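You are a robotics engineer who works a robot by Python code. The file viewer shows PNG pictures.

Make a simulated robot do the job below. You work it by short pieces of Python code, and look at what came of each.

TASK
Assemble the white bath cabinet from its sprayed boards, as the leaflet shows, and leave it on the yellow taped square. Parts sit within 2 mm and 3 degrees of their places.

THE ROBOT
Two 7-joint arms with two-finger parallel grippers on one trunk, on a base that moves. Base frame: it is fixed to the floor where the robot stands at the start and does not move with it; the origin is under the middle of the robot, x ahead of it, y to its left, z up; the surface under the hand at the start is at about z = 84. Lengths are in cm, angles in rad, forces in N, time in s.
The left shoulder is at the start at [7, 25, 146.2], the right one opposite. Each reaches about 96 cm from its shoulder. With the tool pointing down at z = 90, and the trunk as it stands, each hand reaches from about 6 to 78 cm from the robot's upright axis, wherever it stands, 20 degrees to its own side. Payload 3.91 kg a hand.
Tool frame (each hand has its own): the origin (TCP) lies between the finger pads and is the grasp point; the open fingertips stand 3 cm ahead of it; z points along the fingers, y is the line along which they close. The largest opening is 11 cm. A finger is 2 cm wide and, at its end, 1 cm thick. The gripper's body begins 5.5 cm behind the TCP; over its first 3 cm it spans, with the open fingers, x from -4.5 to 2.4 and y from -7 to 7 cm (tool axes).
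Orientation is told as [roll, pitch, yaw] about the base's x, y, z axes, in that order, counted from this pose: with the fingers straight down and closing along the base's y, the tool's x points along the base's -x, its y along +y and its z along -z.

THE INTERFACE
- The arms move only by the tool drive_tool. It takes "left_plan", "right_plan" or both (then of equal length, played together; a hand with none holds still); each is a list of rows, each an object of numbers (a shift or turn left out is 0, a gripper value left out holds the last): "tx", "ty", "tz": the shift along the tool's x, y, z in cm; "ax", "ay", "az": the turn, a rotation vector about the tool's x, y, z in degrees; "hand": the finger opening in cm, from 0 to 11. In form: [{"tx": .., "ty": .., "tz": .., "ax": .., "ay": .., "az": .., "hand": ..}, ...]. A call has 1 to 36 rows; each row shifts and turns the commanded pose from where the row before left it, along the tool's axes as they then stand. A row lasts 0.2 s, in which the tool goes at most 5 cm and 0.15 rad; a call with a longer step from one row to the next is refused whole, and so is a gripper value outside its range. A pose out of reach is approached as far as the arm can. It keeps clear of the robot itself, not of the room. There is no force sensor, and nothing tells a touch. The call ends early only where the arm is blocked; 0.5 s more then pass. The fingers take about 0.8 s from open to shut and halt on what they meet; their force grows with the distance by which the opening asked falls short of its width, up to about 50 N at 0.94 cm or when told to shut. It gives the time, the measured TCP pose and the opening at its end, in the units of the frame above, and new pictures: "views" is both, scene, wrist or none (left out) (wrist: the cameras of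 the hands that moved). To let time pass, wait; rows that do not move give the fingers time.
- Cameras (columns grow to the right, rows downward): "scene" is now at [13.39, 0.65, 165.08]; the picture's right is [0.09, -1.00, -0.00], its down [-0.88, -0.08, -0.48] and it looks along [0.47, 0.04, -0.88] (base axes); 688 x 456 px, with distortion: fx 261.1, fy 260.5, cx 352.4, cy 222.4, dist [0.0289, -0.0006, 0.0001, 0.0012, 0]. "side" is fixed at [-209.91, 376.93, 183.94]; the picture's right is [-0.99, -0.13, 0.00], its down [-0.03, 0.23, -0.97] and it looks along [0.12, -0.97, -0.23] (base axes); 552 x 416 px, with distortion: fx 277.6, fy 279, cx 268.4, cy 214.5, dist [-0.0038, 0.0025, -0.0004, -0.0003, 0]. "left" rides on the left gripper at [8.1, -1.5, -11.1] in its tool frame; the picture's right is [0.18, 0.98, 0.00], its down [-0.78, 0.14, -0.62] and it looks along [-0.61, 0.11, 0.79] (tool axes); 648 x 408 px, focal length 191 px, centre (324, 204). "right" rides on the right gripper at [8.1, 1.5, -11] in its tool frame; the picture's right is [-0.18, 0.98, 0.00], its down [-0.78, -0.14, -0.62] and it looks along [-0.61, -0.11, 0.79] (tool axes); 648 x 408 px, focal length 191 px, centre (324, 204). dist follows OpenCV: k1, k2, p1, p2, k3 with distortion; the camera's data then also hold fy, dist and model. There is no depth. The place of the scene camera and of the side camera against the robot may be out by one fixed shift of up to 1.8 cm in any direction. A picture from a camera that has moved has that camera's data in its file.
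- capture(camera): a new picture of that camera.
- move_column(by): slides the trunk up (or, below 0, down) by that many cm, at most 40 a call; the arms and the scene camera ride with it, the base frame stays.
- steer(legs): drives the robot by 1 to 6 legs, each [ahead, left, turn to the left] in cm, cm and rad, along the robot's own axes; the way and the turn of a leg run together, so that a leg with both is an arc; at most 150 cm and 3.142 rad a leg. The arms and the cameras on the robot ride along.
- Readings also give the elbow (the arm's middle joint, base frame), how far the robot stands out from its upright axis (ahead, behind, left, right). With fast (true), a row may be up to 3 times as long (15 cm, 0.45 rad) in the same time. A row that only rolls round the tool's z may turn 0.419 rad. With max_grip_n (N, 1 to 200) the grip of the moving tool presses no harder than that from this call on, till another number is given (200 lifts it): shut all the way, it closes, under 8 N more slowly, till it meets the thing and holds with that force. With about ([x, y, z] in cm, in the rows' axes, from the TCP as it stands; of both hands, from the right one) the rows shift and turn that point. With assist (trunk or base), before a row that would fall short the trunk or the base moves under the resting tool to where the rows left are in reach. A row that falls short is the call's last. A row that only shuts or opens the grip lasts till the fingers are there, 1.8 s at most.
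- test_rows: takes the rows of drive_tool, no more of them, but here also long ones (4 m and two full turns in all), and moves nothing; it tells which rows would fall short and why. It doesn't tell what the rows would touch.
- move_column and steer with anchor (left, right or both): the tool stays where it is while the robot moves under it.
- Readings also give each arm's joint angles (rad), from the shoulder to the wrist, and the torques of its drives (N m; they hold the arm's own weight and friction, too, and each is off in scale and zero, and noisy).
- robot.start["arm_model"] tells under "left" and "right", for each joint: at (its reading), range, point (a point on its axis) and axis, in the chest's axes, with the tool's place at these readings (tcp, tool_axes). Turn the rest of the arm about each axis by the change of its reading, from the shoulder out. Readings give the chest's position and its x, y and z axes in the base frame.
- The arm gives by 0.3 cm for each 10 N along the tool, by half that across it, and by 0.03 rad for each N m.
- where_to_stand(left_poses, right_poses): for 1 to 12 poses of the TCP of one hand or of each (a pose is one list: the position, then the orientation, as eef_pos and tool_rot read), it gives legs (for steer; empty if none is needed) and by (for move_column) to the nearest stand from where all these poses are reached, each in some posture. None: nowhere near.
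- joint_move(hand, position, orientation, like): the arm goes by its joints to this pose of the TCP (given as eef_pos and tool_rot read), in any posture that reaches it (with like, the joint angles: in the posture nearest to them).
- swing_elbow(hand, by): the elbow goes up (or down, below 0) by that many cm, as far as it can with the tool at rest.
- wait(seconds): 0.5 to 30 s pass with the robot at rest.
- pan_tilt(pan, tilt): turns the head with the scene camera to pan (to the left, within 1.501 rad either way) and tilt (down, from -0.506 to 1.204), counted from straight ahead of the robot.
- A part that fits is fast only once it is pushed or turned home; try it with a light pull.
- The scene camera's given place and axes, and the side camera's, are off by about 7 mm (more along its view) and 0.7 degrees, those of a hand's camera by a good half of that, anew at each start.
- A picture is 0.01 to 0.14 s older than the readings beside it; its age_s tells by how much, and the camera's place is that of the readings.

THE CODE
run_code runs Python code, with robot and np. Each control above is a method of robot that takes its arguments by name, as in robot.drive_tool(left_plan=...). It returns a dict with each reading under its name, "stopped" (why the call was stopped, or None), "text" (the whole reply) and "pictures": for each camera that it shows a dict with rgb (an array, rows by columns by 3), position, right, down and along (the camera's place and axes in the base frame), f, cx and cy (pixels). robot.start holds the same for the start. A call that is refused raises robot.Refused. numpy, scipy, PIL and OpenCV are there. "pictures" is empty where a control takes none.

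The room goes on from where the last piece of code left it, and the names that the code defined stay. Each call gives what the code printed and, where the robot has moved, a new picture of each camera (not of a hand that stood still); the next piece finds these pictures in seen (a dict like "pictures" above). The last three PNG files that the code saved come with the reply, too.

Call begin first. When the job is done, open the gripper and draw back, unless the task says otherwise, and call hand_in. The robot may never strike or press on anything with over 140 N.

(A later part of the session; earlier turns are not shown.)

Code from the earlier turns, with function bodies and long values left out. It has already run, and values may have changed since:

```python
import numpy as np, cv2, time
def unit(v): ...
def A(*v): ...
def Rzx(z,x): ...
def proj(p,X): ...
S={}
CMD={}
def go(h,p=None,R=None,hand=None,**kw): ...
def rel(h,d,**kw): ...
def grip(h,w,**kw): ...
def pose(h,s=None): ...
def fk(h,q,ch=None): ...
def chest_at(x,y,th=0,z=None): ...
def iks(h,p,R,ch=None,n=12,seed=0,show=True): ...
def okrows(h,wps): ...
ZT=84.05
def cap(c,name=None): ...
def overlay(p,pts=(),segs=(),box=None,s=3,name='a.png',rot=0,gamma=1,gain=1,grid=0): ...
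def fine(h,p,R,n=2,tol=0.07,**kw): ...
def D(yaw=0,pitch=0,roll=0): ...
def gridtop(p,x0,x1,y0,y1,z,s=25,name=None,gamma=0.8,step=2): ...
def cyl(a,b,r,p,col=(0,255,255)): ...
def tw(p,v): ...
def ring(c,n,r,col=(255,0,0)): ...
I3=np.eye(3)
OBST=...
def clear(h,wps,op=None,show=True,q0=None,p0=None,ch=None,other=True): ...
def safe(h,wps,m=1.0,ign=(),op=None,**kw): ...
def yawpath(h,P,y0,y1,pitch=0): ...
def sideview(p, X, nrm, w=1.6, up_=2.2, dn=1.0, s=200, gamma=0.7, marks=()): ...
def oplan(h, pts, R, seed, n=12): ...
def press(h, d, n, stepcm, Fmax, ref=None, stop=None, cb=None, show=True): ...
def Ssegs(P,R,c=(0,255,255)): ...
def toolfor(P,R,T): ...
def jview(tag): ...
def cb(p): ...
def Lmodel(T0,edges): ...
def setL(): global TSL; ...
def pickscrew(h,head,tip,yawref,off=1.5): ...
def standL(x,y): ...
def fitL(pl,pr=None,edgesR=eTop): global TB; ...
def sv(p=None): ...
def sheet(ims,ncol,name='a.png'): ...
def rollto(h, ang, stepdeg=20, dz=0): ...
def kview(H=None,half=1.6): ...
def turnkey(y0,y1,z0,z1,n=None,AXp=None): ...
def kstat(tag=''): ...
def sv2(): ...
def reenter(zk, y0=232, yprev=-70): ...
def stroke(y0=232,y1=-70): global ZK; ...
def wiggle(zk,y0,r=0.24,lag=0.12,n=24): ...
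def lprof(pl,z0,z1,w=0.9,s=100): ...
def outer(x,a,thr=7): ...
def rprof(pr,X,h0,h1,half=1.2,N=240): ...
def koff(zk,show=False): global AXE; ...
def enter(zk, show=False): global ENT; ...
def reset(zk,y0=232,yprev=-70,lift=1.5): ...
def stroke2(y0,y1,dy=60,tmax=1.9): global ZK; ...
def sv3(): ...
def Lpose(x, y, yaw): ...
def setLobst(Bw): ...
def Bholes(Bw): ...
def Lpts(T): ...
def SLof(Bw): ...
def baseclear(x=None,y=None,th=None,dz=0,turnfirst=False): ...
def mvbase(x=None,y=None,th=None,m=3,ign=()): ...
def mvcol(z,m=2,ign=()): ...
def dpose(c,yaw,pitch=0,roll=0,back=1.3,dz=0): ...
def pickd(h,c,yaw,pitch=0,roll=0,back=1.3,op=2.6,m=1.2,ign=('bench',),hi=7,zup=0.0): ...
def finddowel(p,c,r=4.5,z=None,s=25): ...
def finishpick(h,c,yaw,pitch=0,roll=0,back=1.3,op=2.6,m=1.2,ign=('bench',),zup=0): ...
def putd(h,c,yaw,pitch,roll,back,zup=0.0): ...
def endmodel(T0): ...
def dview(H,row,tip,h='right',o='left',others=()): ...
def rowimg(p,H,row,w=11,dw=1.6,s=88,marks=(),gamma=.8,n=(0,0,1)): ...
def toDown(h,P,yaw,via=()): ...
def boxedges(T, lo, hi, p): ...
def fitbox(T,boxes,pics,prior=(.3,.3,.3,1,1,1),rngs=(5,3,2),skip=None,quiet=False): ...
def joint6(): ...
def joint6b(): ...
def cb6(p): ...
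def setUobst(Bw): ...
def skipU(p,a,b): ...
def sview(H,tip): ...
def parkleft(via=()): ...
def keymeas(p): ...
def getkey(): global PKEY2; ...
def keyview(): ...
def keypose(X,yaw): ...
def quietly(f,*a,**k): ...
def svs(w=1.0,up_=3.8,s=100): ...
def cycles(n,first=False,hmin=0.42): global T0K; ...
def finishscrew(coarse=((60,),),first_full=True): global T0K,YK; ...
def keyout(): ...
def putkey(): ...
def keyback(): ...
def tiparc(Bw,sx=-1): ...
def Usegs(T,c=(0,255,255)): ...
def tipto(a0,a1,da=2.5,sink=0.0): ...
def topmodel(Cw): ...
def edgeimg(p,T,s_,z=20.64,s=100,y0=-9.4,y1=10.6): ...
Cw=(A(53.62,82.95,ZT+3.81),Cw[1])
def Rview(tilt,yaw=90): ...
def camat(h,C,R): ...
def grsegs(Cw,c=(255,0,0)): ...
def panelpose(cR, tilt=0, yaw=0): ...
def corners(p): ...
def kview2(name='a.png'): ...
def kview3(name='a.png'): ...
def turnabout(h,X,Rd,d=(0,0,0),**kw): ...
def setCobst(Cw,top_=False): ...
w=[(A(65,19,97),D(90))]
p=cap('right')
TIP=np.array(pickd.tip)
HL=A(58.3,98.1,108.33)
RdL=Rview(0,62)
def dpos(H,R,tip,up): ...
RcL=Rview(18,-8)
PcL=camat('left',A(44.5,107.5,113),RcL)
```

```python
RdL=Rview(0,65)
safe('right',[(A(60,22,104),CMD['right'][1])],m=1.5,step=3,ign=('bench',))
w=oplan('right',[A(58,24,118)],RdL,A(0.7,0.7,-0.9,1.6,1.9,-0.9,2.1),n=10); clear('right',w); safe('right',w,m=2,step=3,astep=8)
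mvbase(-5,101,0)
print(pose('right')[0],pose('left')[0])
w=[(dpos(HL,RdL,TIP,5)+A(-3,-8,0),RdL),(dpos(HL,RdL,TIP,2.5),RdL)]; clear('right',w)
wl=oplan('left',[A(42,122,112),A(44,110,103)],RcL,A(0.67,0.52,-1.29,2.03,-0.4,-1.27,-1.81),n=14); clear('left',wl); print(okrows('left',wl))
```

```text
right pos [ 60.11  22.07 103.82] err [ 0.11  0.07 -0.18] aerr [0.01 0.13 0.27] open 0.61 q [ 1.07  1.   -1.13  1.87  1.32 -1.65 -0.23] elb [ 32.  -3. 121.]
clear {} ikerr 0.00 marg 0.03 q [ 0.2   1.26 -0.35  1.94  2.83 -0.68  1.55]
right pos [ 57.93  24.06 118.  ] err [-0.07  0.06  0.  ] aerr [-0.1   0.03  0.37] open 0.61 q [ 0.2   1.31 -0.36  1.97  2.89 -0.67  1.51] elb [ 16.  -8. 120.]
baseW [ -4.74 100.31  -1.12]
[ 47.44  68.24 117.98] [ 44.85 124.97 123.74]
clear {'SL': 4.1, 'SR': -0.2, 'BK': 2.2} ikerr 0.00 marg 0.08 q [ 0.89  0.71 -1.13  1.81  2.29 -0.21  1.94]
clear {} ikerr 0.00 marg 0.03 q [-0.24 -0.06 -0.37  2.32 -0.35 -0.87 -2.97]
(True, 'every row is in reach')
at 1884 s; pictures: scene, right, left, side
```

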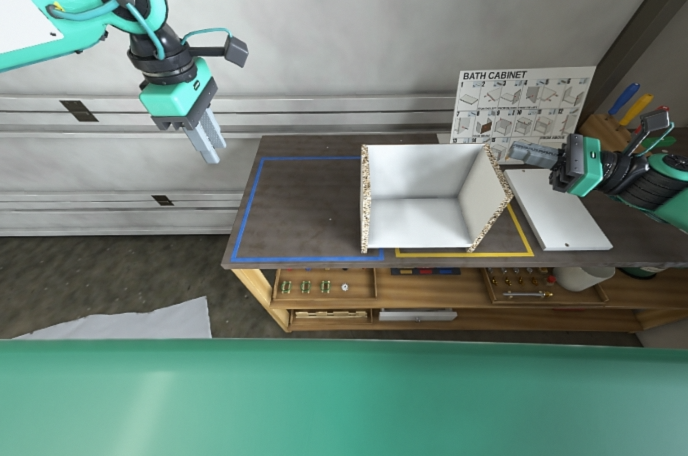

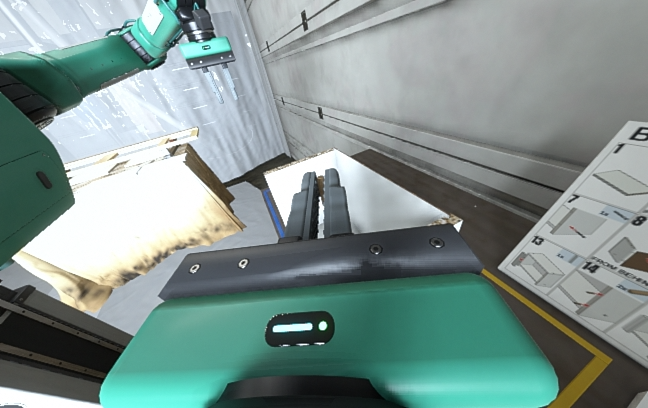

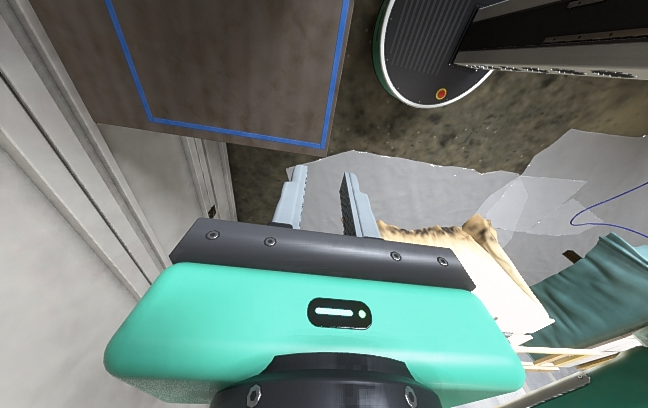

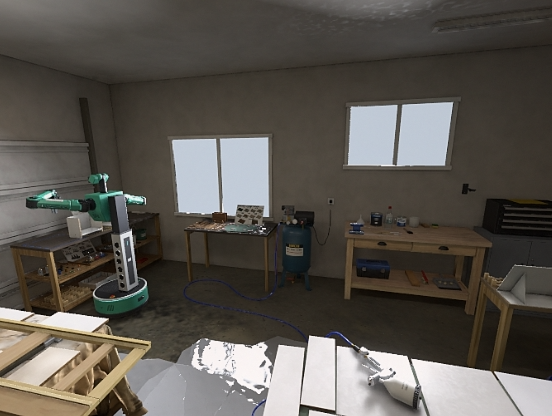

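```python
P1=dpos(HL,RdL,TIP,7); 
o=clear('right',[(P1,RdL)]); q1=clear.q.copy()
for up_ in (2.5,0,-1.5):
    o=clear('right',[(dpos(HL,RdL,TIP,up_),RdL)],q0=q1,p0=(P1,RdL))
w1=yawpath('left',A(50,120,118),90,0); clear('left',w1); q1=clear.q.copy()
w2=[(A(50,118,110),RcL)]; clear('left',w2,q0=q1,p0=w1[-1]); q2=clear.q.copy()
w3=[(PcL,RcL)]; clear('left',w3,q0=q2,p0=w2[-1])
print(okrows('left',w1+w2+w3))
```

```text
clear {'SR': 3.6, 'BK': 5.0} ikerr 0.00 marg 0.08 q [ 1.04  0.75 -1.22  1.85  2.27 -0.16  2.08]
clear {'SL': 4.1, 'SR': -0.3, 'BK': 2.2} ikerr 0.00 marg 0.60 q [ 0.88  0.71 -1.12  1.81  2.26 -0.21  1.96]
clear {'SL': 1.6, 'SR': -1.7, 'BK': 2.2} ikerr 0.00 marg 0.60 q [ 0.8   0.68 -1.06  1.77  2.26 -0.25  1.9 ]
clear {'SL': 0.1, 'SR': -1.9, 'BK': 2.2} ikerr 0.00 marg 0.60 q [ 0.76  0.66 -1.03  1.75  2.26 -0.27  1.86]
clear {} ikerr 0.00 marg 0.35 q [ 1.74  0.81 -1.62  1.9  -1.44  1.6  -2.04]
clear {} ikerr 5.08 marg 0.03 q [-0.01 -0.37  0.19  2.34 -2.83  1.11 -0.59]
clear {'SL': 0.9} ikerr 9.58 marg 0.03 q [-0.15 -0.37 -0.06  2.04 -2.83  0.64 -0.64]
(False, 'left hand would fall short: row 3, 4 (row 3: joint 5 at its end (1 is at the shoulder); short by 0.7 cm and 0.279 rad; another posture of the arm reaches the last pose; with assist the robot looks for a place from which the rows are in reach)')
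at 1884 s; pictures: scene, side
```

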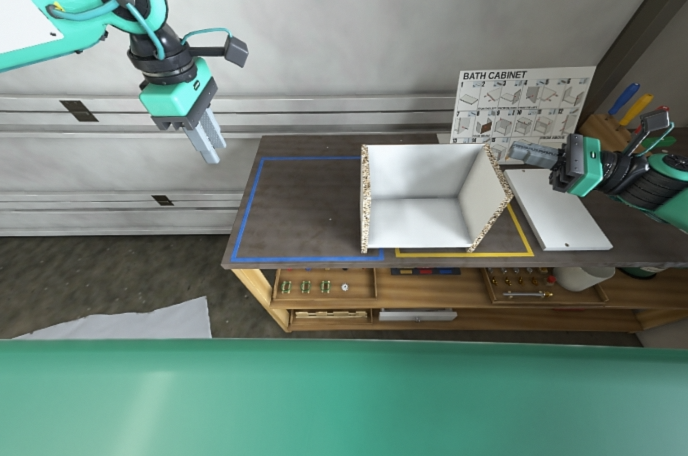

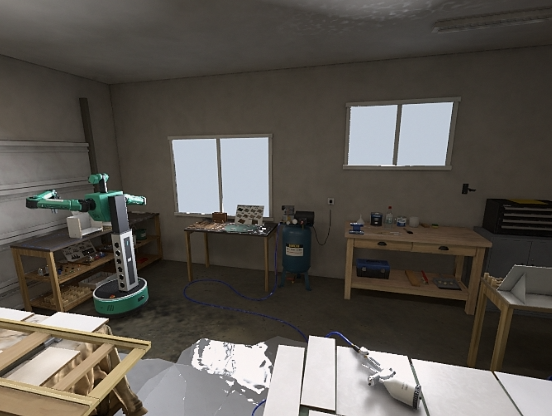

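```python
for yaw in (45,50,55):
    R_=Rview(0,yaw); P1=dpos(HL,R_,TIP,8)
    print('yaw',yaw); o=clear('right',[(P1,R_)]); q1=clear.q.copy()
    o=clear('right',[(dpos(HL,R_,TIP,-1.0),R_)],q0=q1,p0=(P1,R_)); print(np.round(fk('right',clear.q)[2][[3,5]]))
# left camera: hand pitched, camera on the robot's side
for name,R_ in [('tilt45',Rview(45,-20)),('tilt35',Rview(35,-10)),('roll',Rzx(unit(A(1,-0.3,-0.45)),unit(np.cross(unit(A(1,-0.3,-0.45)),A(0,0,1)))))]:
    P_=camat('left',A(44.5,107.5,114),R_); print(name,P_,R_[:,0]); iks('left',P_,R_,n=10)
```

```text
yaw 45
clear {'SR': 5.2} ikerr 0.00 marg 0.07 q [ 1.38  0.76 -1.67  2.03  2.65  0.51  1.86]
clear {'SL': 0.6, 'SR': 2.6, 'BK': 2.8} ikerr 0.00 marg 0.30 q [ 1.12  0.73 -1.59  1.93  2.36  0.47  1.96]
[[ 29.  49. 117.]
 [ 43.  83. 110.]]
yaw 50
clear {'SR': 5.2} ikerr 0.00 marg 0.08 q [ 1.37  0.78 -1.66  2.    2.55  0.38  1.97]
clear {'SL': 0.6, 'SR': 1.6, 'BK': 2.7} ikerr 0.00 marg 0.41 q [ 1.08  0.74 -1.52  1.9   2.24  0.32  2.06]
[[ 28.  49. 116.]
 [ 44.  82. 110.]]
yaw 55
clear {'SR': 5.2} ikerr 0.00 marg 0.08 q [ 1.33  0.79 -1.59  1.96  2.41  0.23  2.08]
clear {'SL': 0.6, 'SR': 0.4, 'BK': 2.7} ikerr 0.00 marg 0.54 q [ 0.96  0.74 -1.34  1.86  2.11  0.12  2.12]
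[[ 26.  49. 113.]
 [ 46.  80. 110.]]
tilt45 [ 45.98 105.36 100.42] [ 0.66 -0.24  0.71]
[ 1.19  0.64 -1.69  2.21 -2.81  1.3   1.43] marg 0.05 elb [ 33.63 146.76 118.08]
[-0.04 -0.35 -0.25  2.21 -0.2  -1.46  2.86] marg 0.05 elb [  2.49 110.72  93.37]
[ 1.09  0.65 -1.59  2.21  0.32 -1.33 -1.8 ] marg 0.31 elb [ 32.27 146.97 115.44]
tilt35 [ 48.62 105.25 101.  ] [ 0.56 -0.1   0.82]
[ 1.86  0.17 -2.5   2.16 -2.83  1.25  2.43] marg 0.03 elb [ 40.95 129.97 140.68]
[-0.01 -0.18 -0.39  2.16  2.83  1.25  0.09] marg 0.03 elb [  3.7  117.02  91.55]
[ 0.93  0.59 -1.47  2.16  0.04 -1.45 -1.74] marg 0.36 elb [ 30.66 144.89 110.4 ]
roll [ 56.02 112.5  108.23] [-0.29 -0.96  0.  ]
[ 0.24  0.2  -0.34  2.14  0.1  -1.14  1.78] marg 0.37 elb [ 13.92 132.11  93.05]
[ 1.78  0.67 -2.29  2.14 -0.01 -1.05 -2.69] marg 0.28 elb [ 34.78 148.05 136.25]
at 1884 s; pictures: none, as the robot has not moved
```

```python
RdL=Rview(0,45)
for yaw in (-20,-30,-75):
  RcL=Rview(15,yaw); 
  C_=A(46.5,111,112.8); PcL=camat('left',C_,RcL); print(yaw,PcL)
  w=[(A(44,122,116),D(yaw+180,0)),(PcL+A(-3,8,6),RcL),(PcL,RcL)]
  clear('left',w); print(okrows('left',w))
w=[(dpos(HL,RdL,TIP,8),RdL),(dpos(HL,RdL,TIP,2),RdL)]; clear('right',w); print(okrows('right',w))
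```

```text
-20 [ 54.09 106.64 102.1 ]
clear {'SL': 3.9} ikerr 4.57 marg 0.03 q [-0.05 -0.37 -0.03  2.04 -2.83  0.81 -0.66]
(False, 'left hand would fall short: row 2, 3 (row 2: joint 5 at its end (1 is at the shoulder); short by 2.8 cm and 0.279 rad; another posture of the arm reaches the last pose; with assist the robot looks for a place from which the rows are in reach)')
-30 [ 53.22 105.39 102.1 ]
clear {'SL': 2.7} ikerr 0.00 marg 0.03 q [ 0.03  0.01 -0.28  2.05 -2.83  0.8  -0.27]
(True, 'every row is in reach')
-75 [ 47.28 102.28 102.1 ]
clear {'SL': -0.4} ikerr 0.00 marg 0.32 q [ 0.97  0.83 -1.49  1.94 -1.03  0.16 -1.08]
(True, 'every row is in reach')
clear {'SL': 0.9, 'SR': 4.1, 'BK': 4.1} ikerr 0.00 marg 0.07 q [ 1.21  0.74 -1.62  1.97  2.46  0.49  1.92]
(True, 'every row is in reach')
at 1884 s; pictures: scene, side
```

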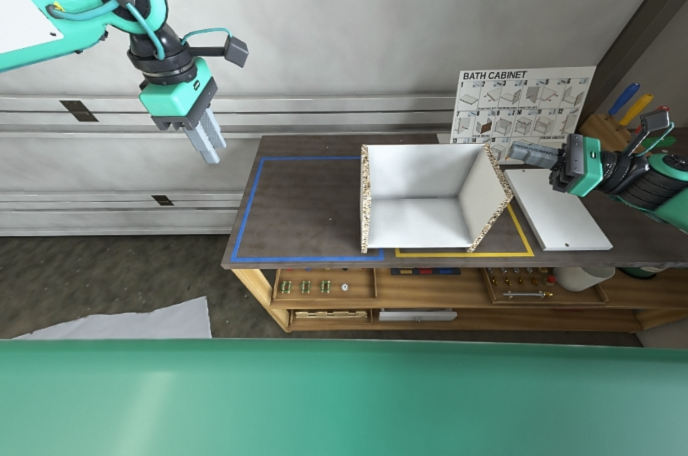

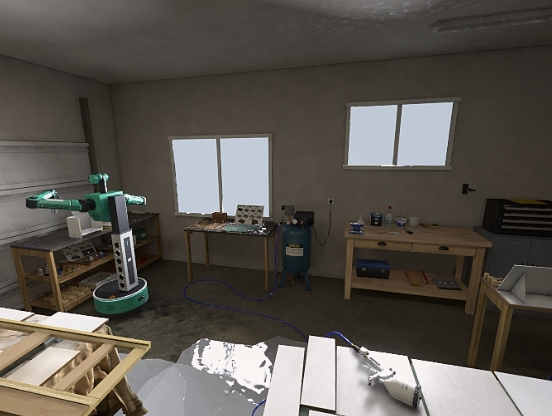

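```python
RcL=Rview(15,-70); PcL=camat('left',A(46.5,114.3,112.8),RcL); print(PcL)
w=[(A(46,120,114),D(110,0)),(PcL+A(-1,6,5),RcL),(PcL,RcL)]
clear('left',w); safe('left',w,m=1.5,step=3,hand=None) if False else safe('left',w,m=1.5,step=3)
safe('right',[(dpos(HL,RdL,TIP,8),RdL)],m=2.5,step=3,astep=6)
w=[(dpos(HL,RdL,TIP,2.0),RdL)]; clear('right',w); safe('right',w,m=0.5,step=1.5)
pl=cap('left'); pr=cap('right')
tipw=tw(pr,TIP); print(tipw)
sg=ring(HL,(0,0,1),0.4)+cyl(tipw,tipw+A(0,0,3),0.4,pl)+Usegs(Cw,(255,255,0))
c=np.ravel(proj(pl,HL)); b=(int(c[0]-60),max(0,int(c[1]-60)),int(c[0]+60),int(c[1]+40))
c=np.ravel(proj(pr,HL)); b2=(int(c[0]-80),max(0,int(c[1]-70)),int(c[0]+80),int(c[1]+30))
sheet([overlay(pl,segs=sg,box=b,s=7,name=None),overlay(pr,segs=sg,box=b2,s=7,name=None)],2,'a.png')
```

```text
[ 48.04 105.68 102.1 ]
clear {'SL': 2.9} ikerr 0.00 marg 0.37 q [ 0.94  0.9  -1.47  1.97 -1.07  0.11 -1.03]
left pos [ 48.14 105.45 102.09] err [ 0.09 -0.23 -0.01] aerr [ 0.13 -0.19 -0.11] open 2.95 q [ 0.96  0.9  -1.49  1.99 -1.08  0.1  -1.02] elb [ 25. 155. 116.]
right pos [ 56.39  96.27 119.14] err [-0.11 -0.02  0.07] aerr [-0.13  0.09 -0.02] open 0.61 q [ 1.48  0.75 -1.78  2.06  2.61  0.56  1.97] elb [ 31.  49. 128.]
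clear {'SL': 0.9, 'SR': 4.5, 'BK': 4.1} ikerr 0.00 marg 0.36 q [ 1.31  0.73 -1.75  1.98  2.41  0.54  2.04]
right pos [ 56.46  96.37 112.91] err [-0.04  0.08 -0.16] aerr [-0.09  0.13  0.03] open 0.61 q [ 1.31  0.74 -1.75  2.    2.41  0.56  2.03] elb [ 31.  49. 123.]
[ 58.16  98.13 110.11]
at 1892 s; pictures: scene, right, left, side, a.png
```

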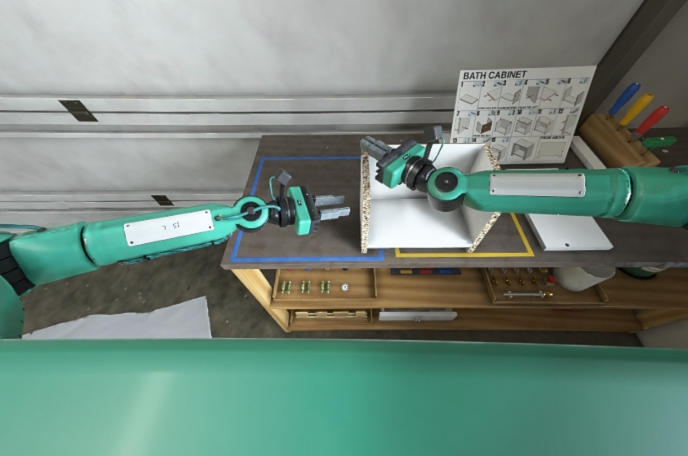

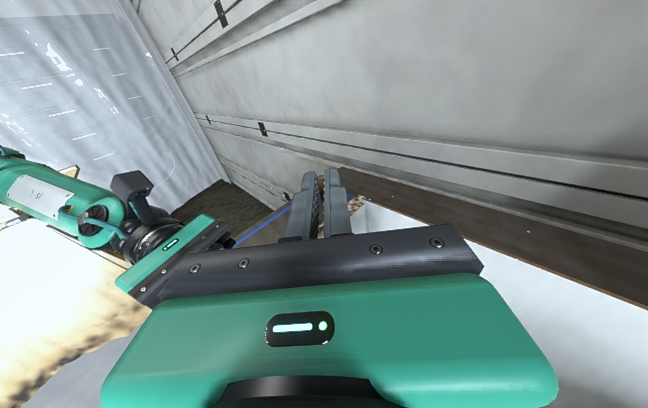

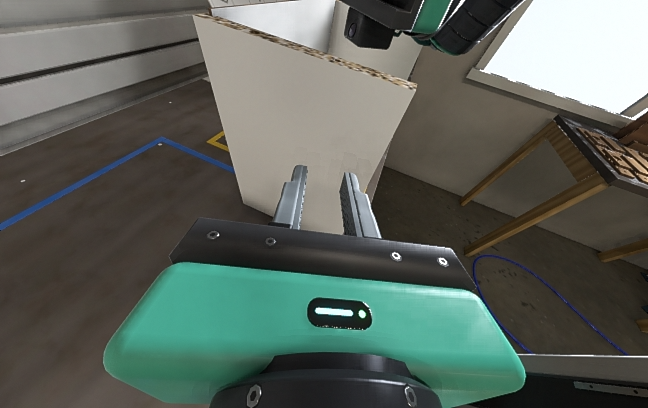

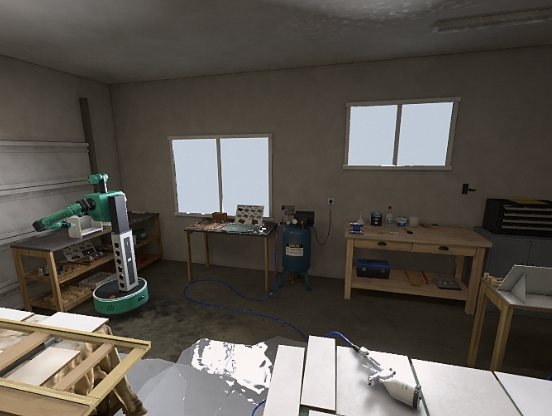

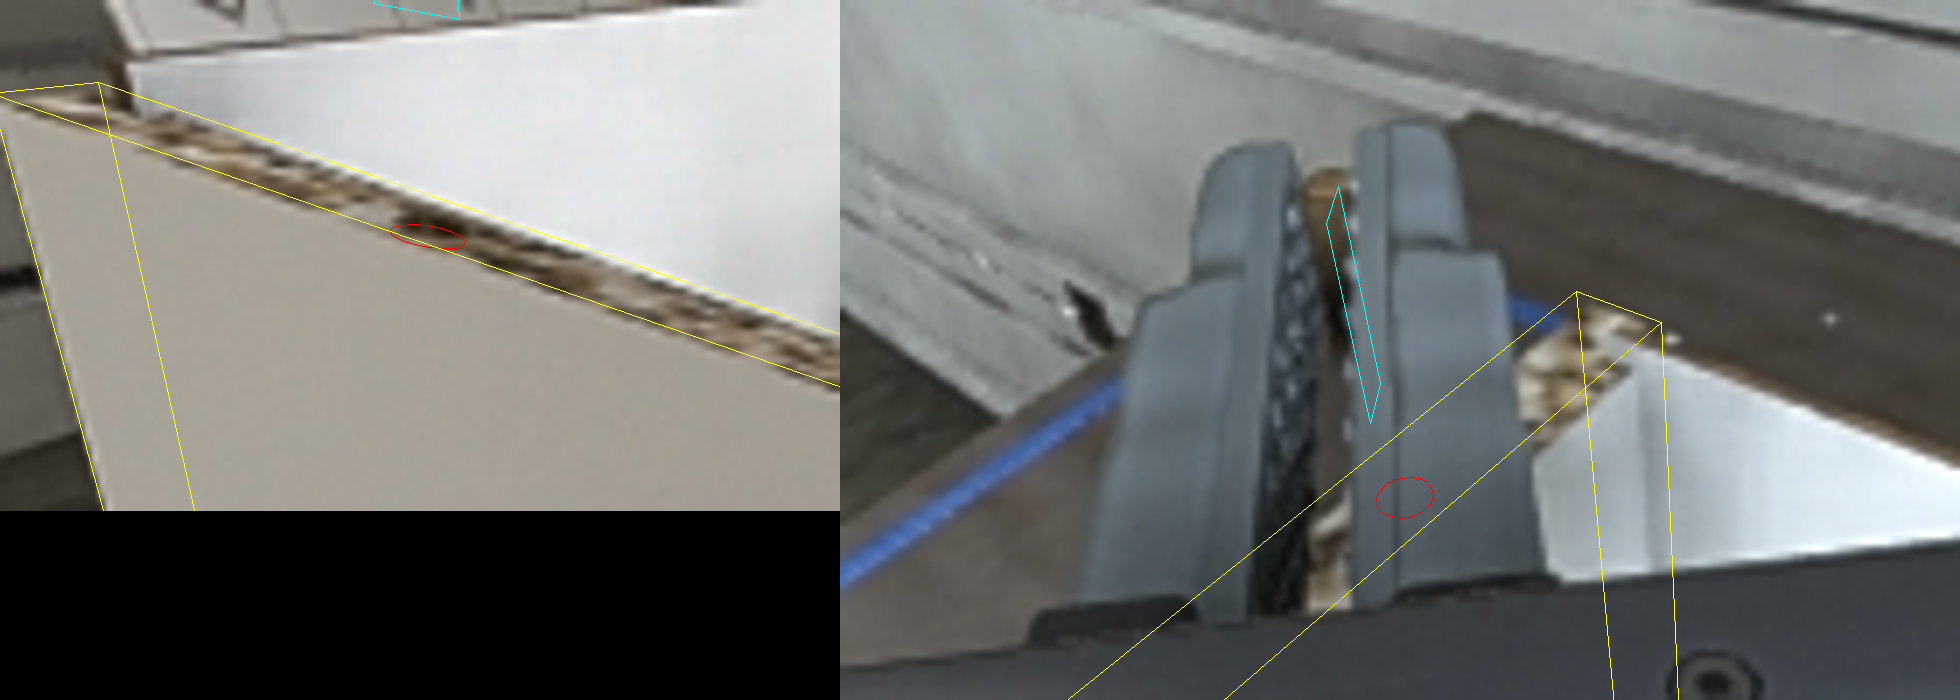

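```python
RdL=Rview(0,52)
w=[(dpos(HL,RdL,TIP,2.0),RdL),(dpos(HL,RdL,TIP,0.55),RdL)]; clear('right',w); safe('right',w,m=0.5,step=0.8,astep=4)
fine('right',dpos(HL,RdL,TIP,0.5),RdL,step=0.4)
def lookfrom(C,yaw,tilt=4,h='left',m=1.5):
    R=Rview(tilt,yaw); P=camat(h,C,R); safe(h,[(P,R)],m=m,step=3,quiet=True); return cap(h)
def svz(p,H,s=170):
    n=p['position']-H; n[2]=0; n=unit(n); return sideview(p,H,n,w=1.6,up_=2.2,dn=1.0,s=s)
p1=lookfrom(A(46.5,114.6,113.2),-68)
w=[(camat('left',A(57,119,113.2),Rview(4,-90)),Rview(4,-90))]; safe('left',w,m=1.5,step=3,quiet=True)
p2=lookfrom(A(67,115.5,113.2),-100)
print(p1['position'],p2['position'])
sheet([svz(p1,HL),svz(p2,HL)],2,'a.png')
```

```text
clear {'SL': 2.1, 'SR': 2.0, 'BK': 3.1} ikerr 0.00 marg 0.59 q [ 1.2   0.76 -1.62  1.91  2.16  0.33  2.21]
right pos [ 56.74  96.06 111.4 ] err [ 0.01 -0.03 -0.22] aerr [-0.08  0.14  0.02] open 0.61 q [ 1.2   0.76 -1.63  1.92  2.19  0.34  2.18] elb [ 29.  49. 120.]
right fine [ 56.82  96.12 111.67] e [0.09 0.03 0.1 ] [-0.12 -0.15 -0.16]
[ 46.36 114.8  113.31] [ 67.2  115.86 113.08]
at 1898 s; pictures: scene, right, left, side, a.png
```

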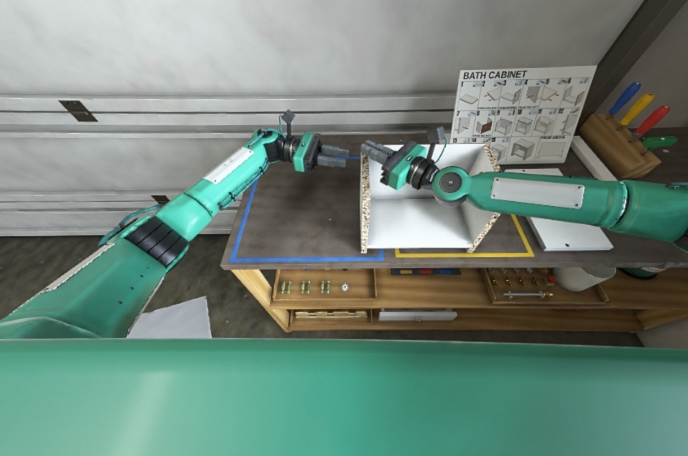

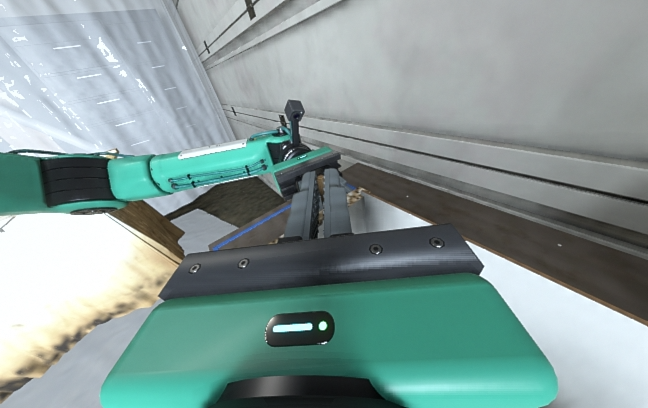

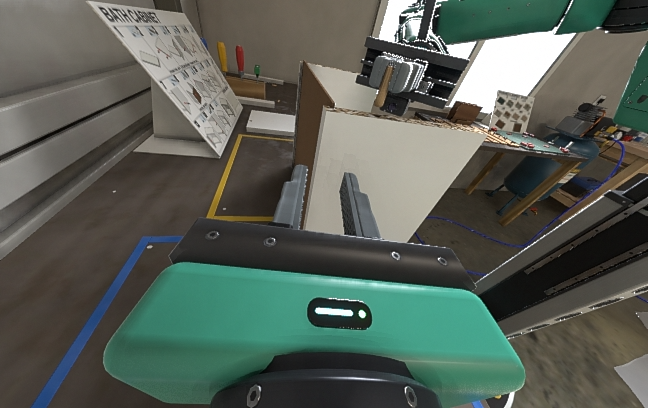

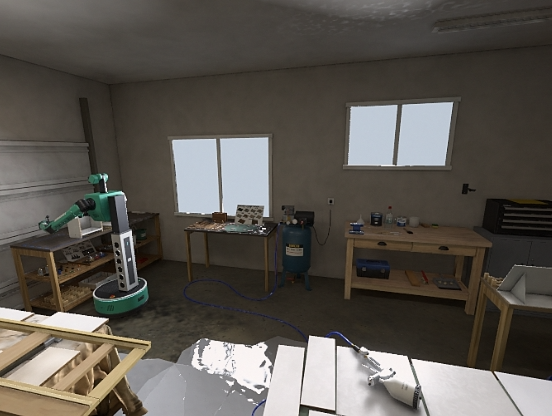

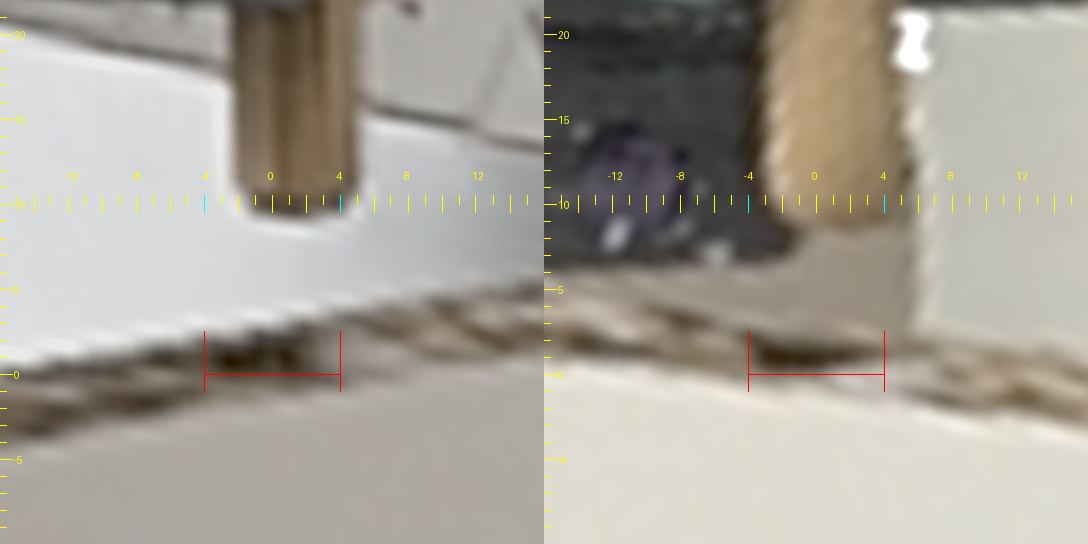

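```python
def svz(p,H,s=170):
    n=H-p['position']; n[2]=0; n=unit(n); svz.u=A(n[1],-n[0],0); print('u axis',svz.u); return sideview(p,H,n,w=1.6,up_=2.2,dn=1.0,s=s)
rel('right',(-0.24,-0.13,-0.45),step=0.2,quiet=True)
p2=lookfrom(A(66,113.5,118),-100,16)
w=[(camat('left',A(57,117,118),Rview(16,-90)),Rview(16,-90))]; safe('left',w,m=1.5,step=3,quiet=True)
p1=lookfrom(A(47,112.8,118),-66,16)
pr=cap('right'); print(tw(pr,TIP))
sheet([svz(p1,HL,220),svz(p2,HL,220)],2,'a.png')
```

```text
[ 58.07  98.06 108.33]
u axis [-0.79 -0.62  0.  ]
u axis [-0.9   0.44  0.  ]
at 1903 s; pictures: scene, right, left, side, a.png
```

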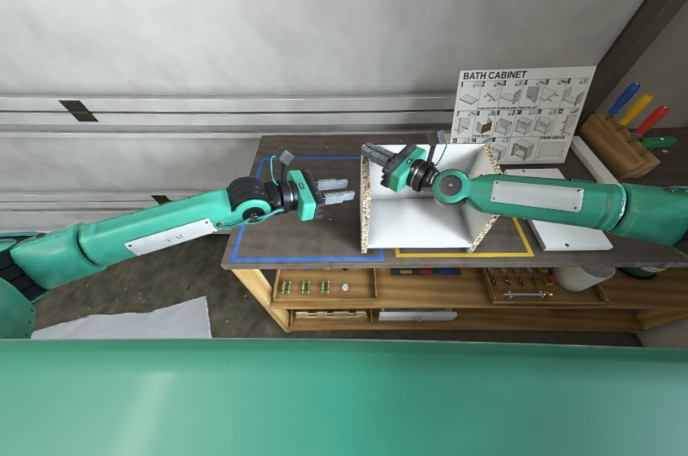

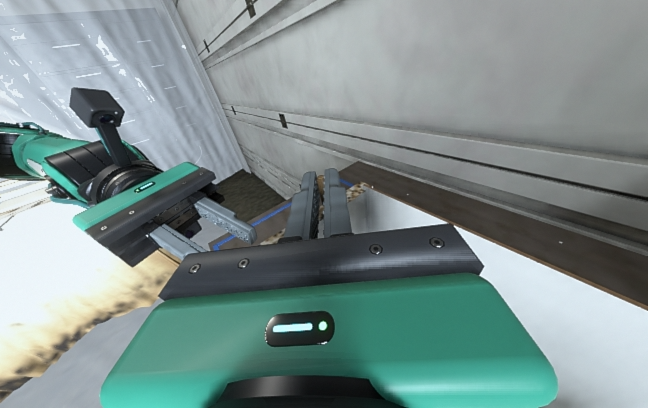

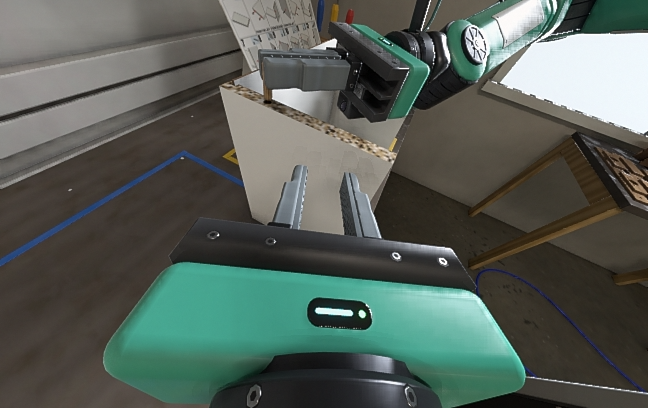

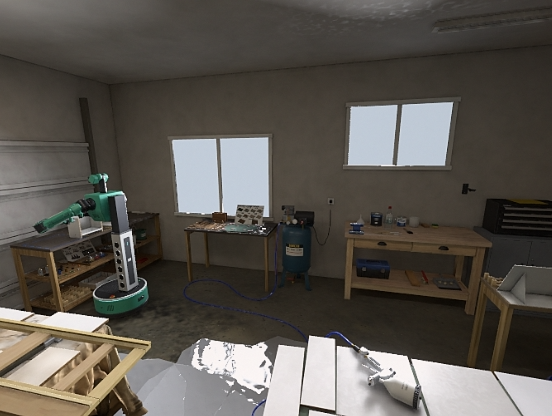

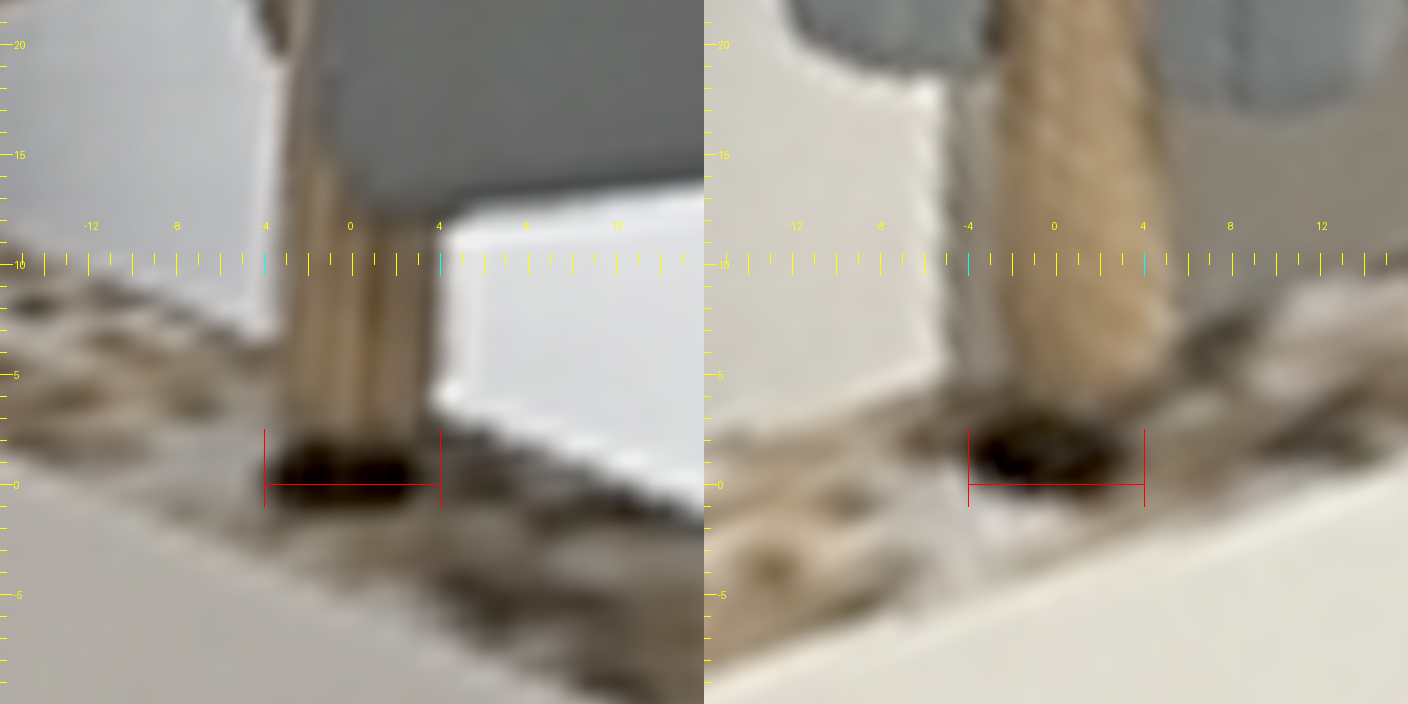

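```python
def two(H,s=220):
    # two views from the left camera; ends where it began with the second
    global SIDE_
    a=cap('left')
    if a['position'][0]<57:
        safe('left',[(camat('left',A(57,117,118),Rview(16,-90)),Rview(16,-90))],m=1.5,step=4,quiet=True); b=lookfrom(A(66,113.5,118),-100,16); p1,p2=a,b
    else:
        safe('left',[(camat('left',A(57,117,118),Rview(16,-90)),Rview(16,-90))],m=1.5,step=4,quiet=True); b=lookfrom(A(47,112.8,118),-66,16); p1,p2=b,a
    print(tw(cap('right'),TIP)); sheet([svz(p1,H,s),svz(p2,H,s)],2,'a.png')
rel('right',(0.16,-0.10,0),step=0.2,quiet=True); two(HL)
```

```text
[ 58.1   97.93 108.34]
u axis [-0.79 -0.62  0.  ]
u axis [-0.9   0.44  0.  ]
at 1907 s; pictures: scene, right, left, side, a.png
```

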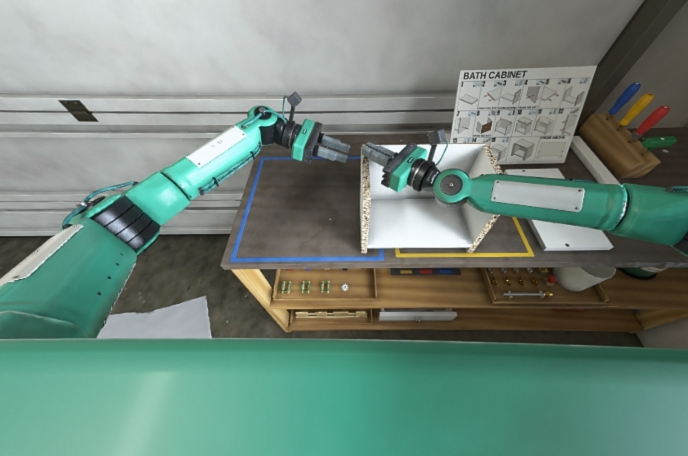

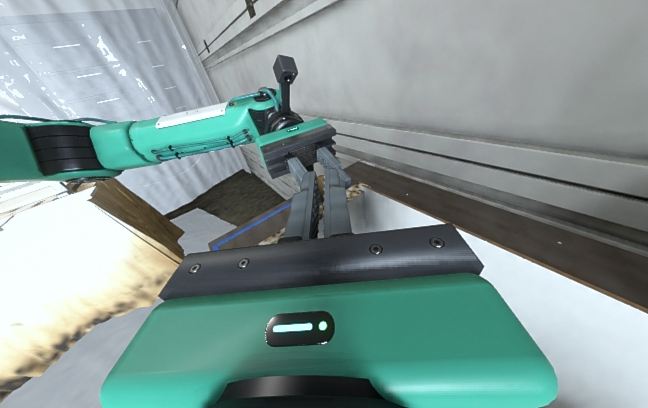

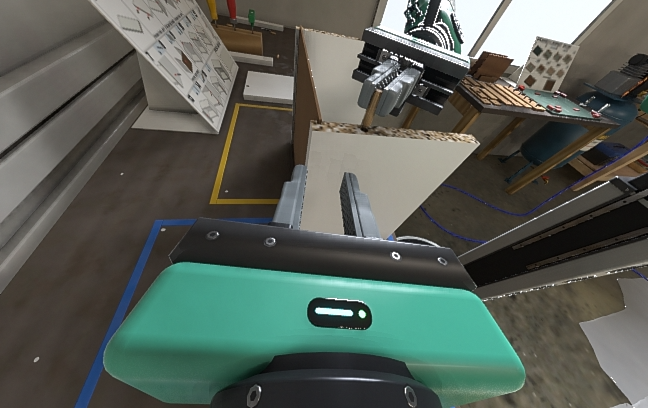

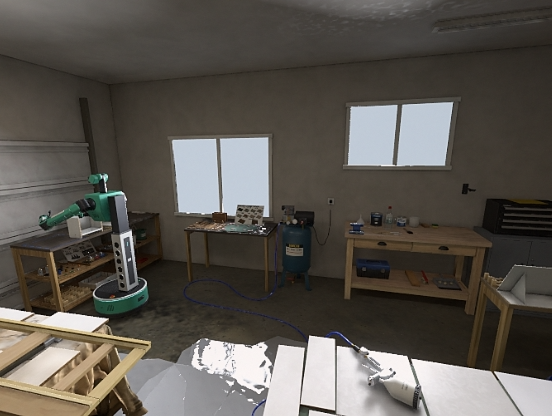

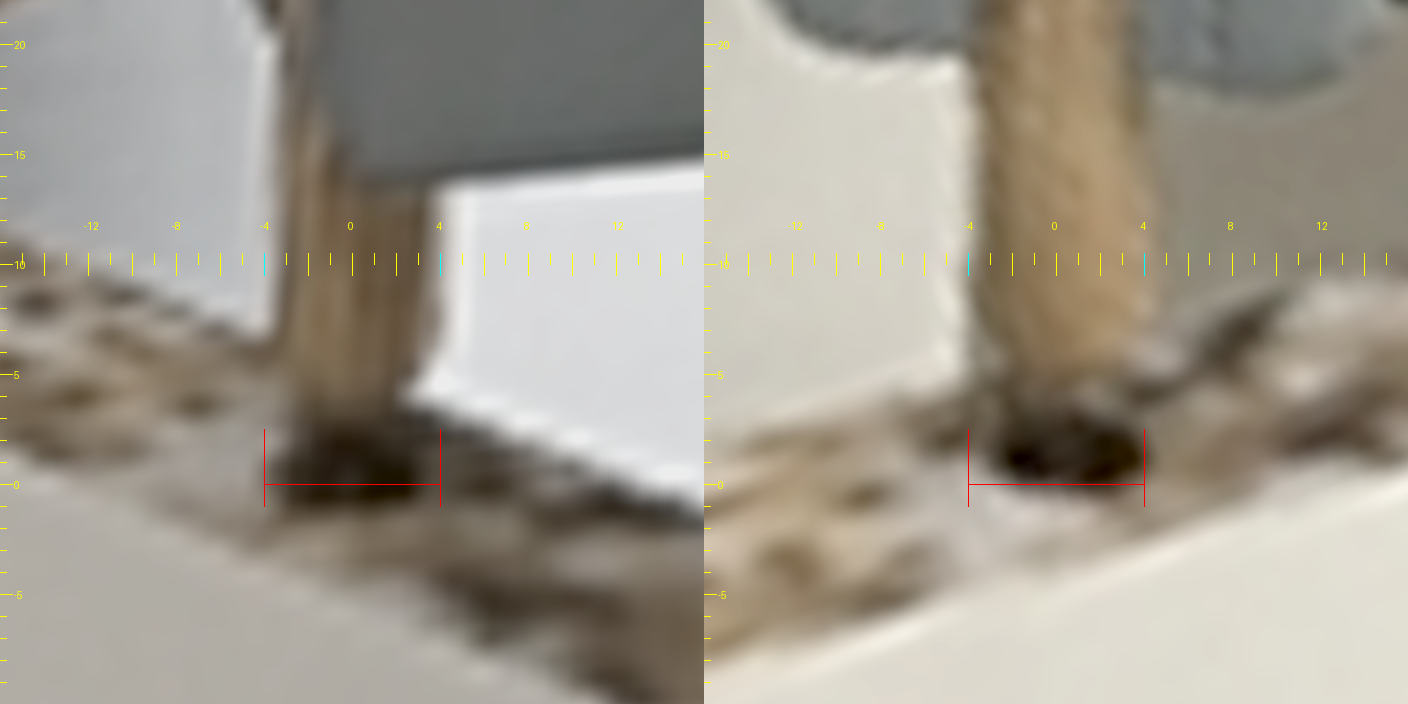

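```python
log=press('right',(0,0,-1),10,0.25,19,stop=1.55)
p=cap('left'); print(tw(cap('right'),TIP)); sheet([svz(p,HL,220)],1,'a.png')
```

```text
press (travel,lag,N) [(0.19, 0.06, 0), (0.49, 0.01, 0), (0.66, 0.09, 2), (0.78, 0.22, 6), (0.82, 0.43, 9), (0.95, 0.55, 11), (1.02, 0.73, 13), (1.11, 0.89, 15), (1.24, 1.01, 17), (1.39, 1.11, 20)]
[ 58.24  98.04 107.  ]
u axis [-0.9   0.44  0.  ]
at 1914 s; pictures: scene, right, side, a.png
```

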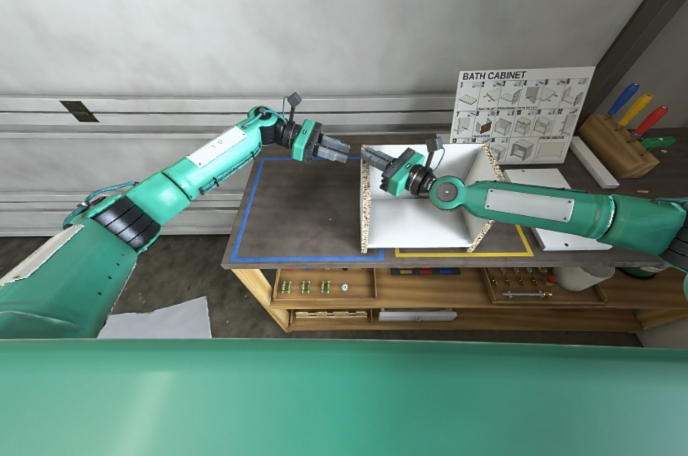

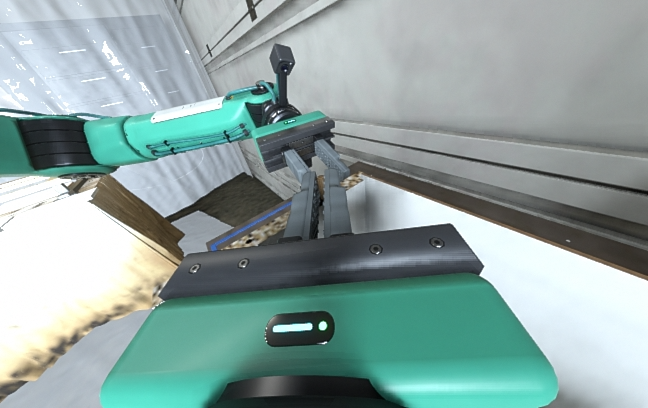

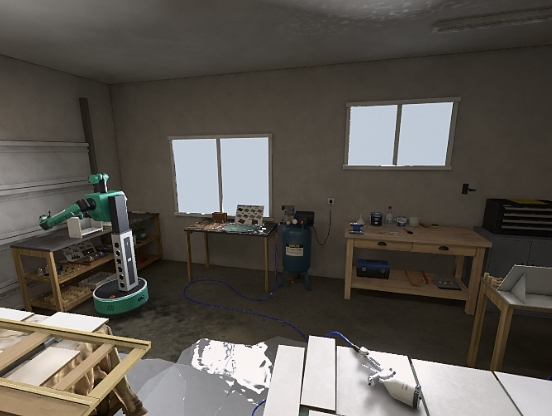

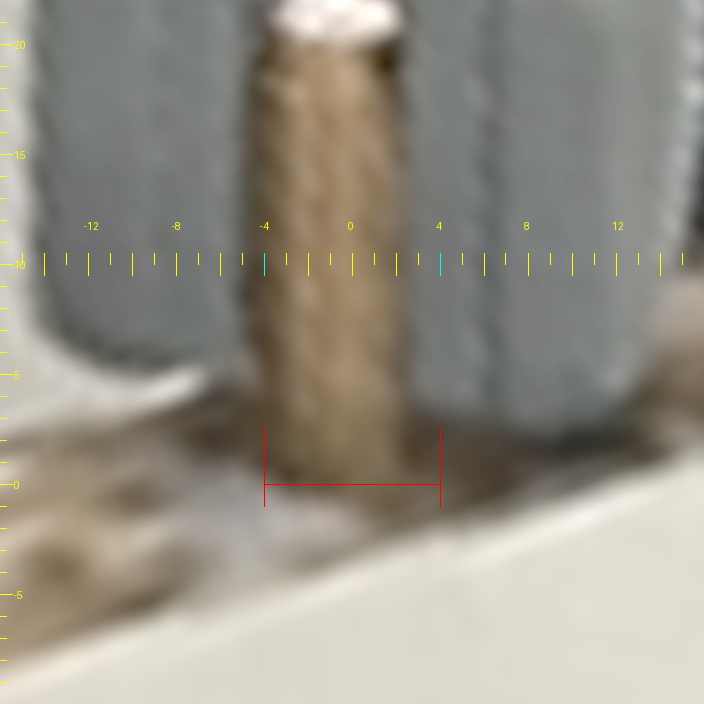

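```python
def drivehome2(h,H,R,lag,off=1.7,ax=(0,0,1),Fmax=56):
    ax=unit(ax); Hh=np.array(H)-off*R[:,2]
    rel(h,ax*max(lag-0.1,0),quiet=True); grip(h,2.4)
    rel(h,ax*2.4,step=1,quiet=True); grip(h,0)
    o=clear(h,[(Hh+ax*3.55,R),(Hh+ax*1.7,R)])
    go(h,Hh+ax*3.55,R,step=1,quiet=True); fine(h,Hh+ax*3.3,R,step=1,n=1)
    log=press(h,-ax,13,0.4,Fmax); p=cap(h); print('finger over face %.2f'%((tw(p,(-1,0,off))-H)@ax))
    rel(h,ax*(log[-1][1]+2.5),step=0.8,quiet=True)
    return log
HL=A(58.25,98.03,108.33)
drivehome2('right',HL,RdL,log[-1][1])
p=cap('left'); sheet([svz(p,HL,220)],1,'a.png')
```

```text
right opening 2.4
right opening 0.0
clear {'SL': 0.5, 'SR': 1.2, 'BK': 2.5, 'arm': 3.8} ikerr 0.00 marg 0.62 q [ 1.13  0.73 -1.58  1.87  2.11  0.31  2.22]
right fine [ 57.28  96.75 111.71] e [0.08 0.06 0.08] [ 0.11 -0.08  0.02]
press (travel,lag,N) [(0.37, 0.03, 2), (0.45, 0.35, 11), (0.5, 0.7, 17), (0.62, 0.98, 24), (0.77, 1.23, 27), (0.94, 1.46, 31), (1.06, 1.74, 35), (1.23, 1.97, 39), (1.38, 2.22, 44), (1.61, 2.39, 50), (1.67, 2.73, 55), (1.64, 3.16, 64)]
finger over face 0.86
u axis [-0.89  0.45  0.  ]
at 1930 s; pictures: scene, right, side, a.png
```

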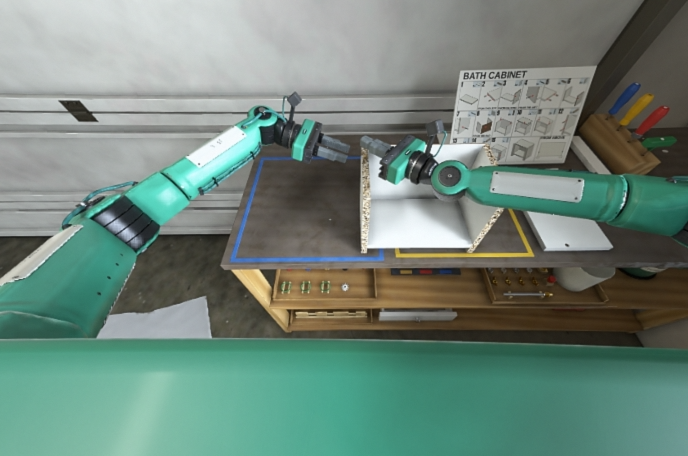

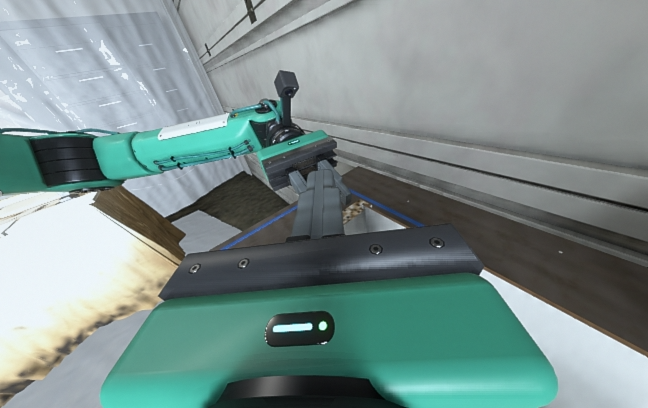

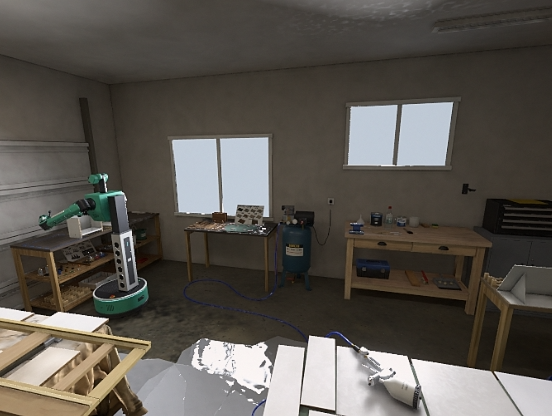

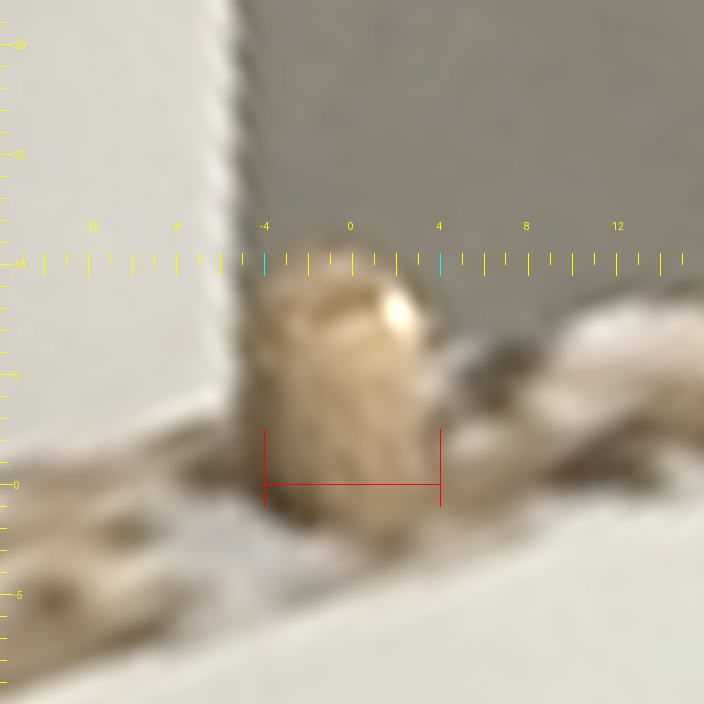

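```python
OBST['dL']=(HL,I3,A(-.4,-.4,0),A(.4,.4,0.95))
safe('right',[(CMD['right'][0]+A(0,0,6),RdL)],m=0.5,step=2,quiet=True)
safe('left',[(A(56,116,118),Rview(16,-85)),(A(48,118,128),Rview(30,-75))],m=2,step=4)
w=[(A(56,80,121),Rview(0,75)),(A(56,66,121),Rview(30,90))]; clear('right',w); safe('right',w,m=2,step=4)
mvbase(-5,52,0); mvbase(6,52,0)
print(pose('right')[0],pose('left')[0])
w=[(A(64,14,112),Rview(80,90))]+yawpath('right',A(64,8,106),270,90)
w=[(A(62,16,112),Rview(90,90)),(A(63,14,110),D(210)),(A(64,12,108),D(150)),(A(65,8,106),D(90))]
clear('right',w); print(okrows('right',w))
```

```text
left pos [ 47.8  117.99 127.92] err [-0.2  -0.01 -0.08] aerr [-0.15 -0.3   0.03] open 2.95 q [ 1.33  1.18 -1.1   2.1  -1.08  0.87 -0.5 ] elb [ 20. 161. 128.]
clear {'SR': 4.6} ikerr 0.00 marg 0.47 q [ 1.04  1.   -0.78  1.45  2.24 -1.49  1.95]
right pos [ 56.12  66.11 121.2 ] err [0.12 0.11 0.2 ] aerr [-0.01 -0.4  -0.05] open 0.0 q [ 1.04  1.02 -0.78  1.48  2.24 -1.48  1.96] elb [ 21.  41. 121.]
baseW [-5.26 52.38  0.08]
baseW [ 5.92 52.01 -0.15]
[ 67.63  18.83 121.24] [ 58.47  70.49 128.15]
clear {} ikerr 17.19 marg 0.03 q [ 1.86 -0.37  2.11  1.91 -1.45 -1.06  2.97]
(False, 'right hand would fall short: row 2, 3, 4 (row 2: joint 6, 7 at its end (1 is at the shoulder); short by 0.4 cm and 0.209 rad; another posture of the arm reaches the last pose; with assist the robot looks for a place from which the rows are in reach)')
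at 1941 s; pictures: scene, right, left, side
```

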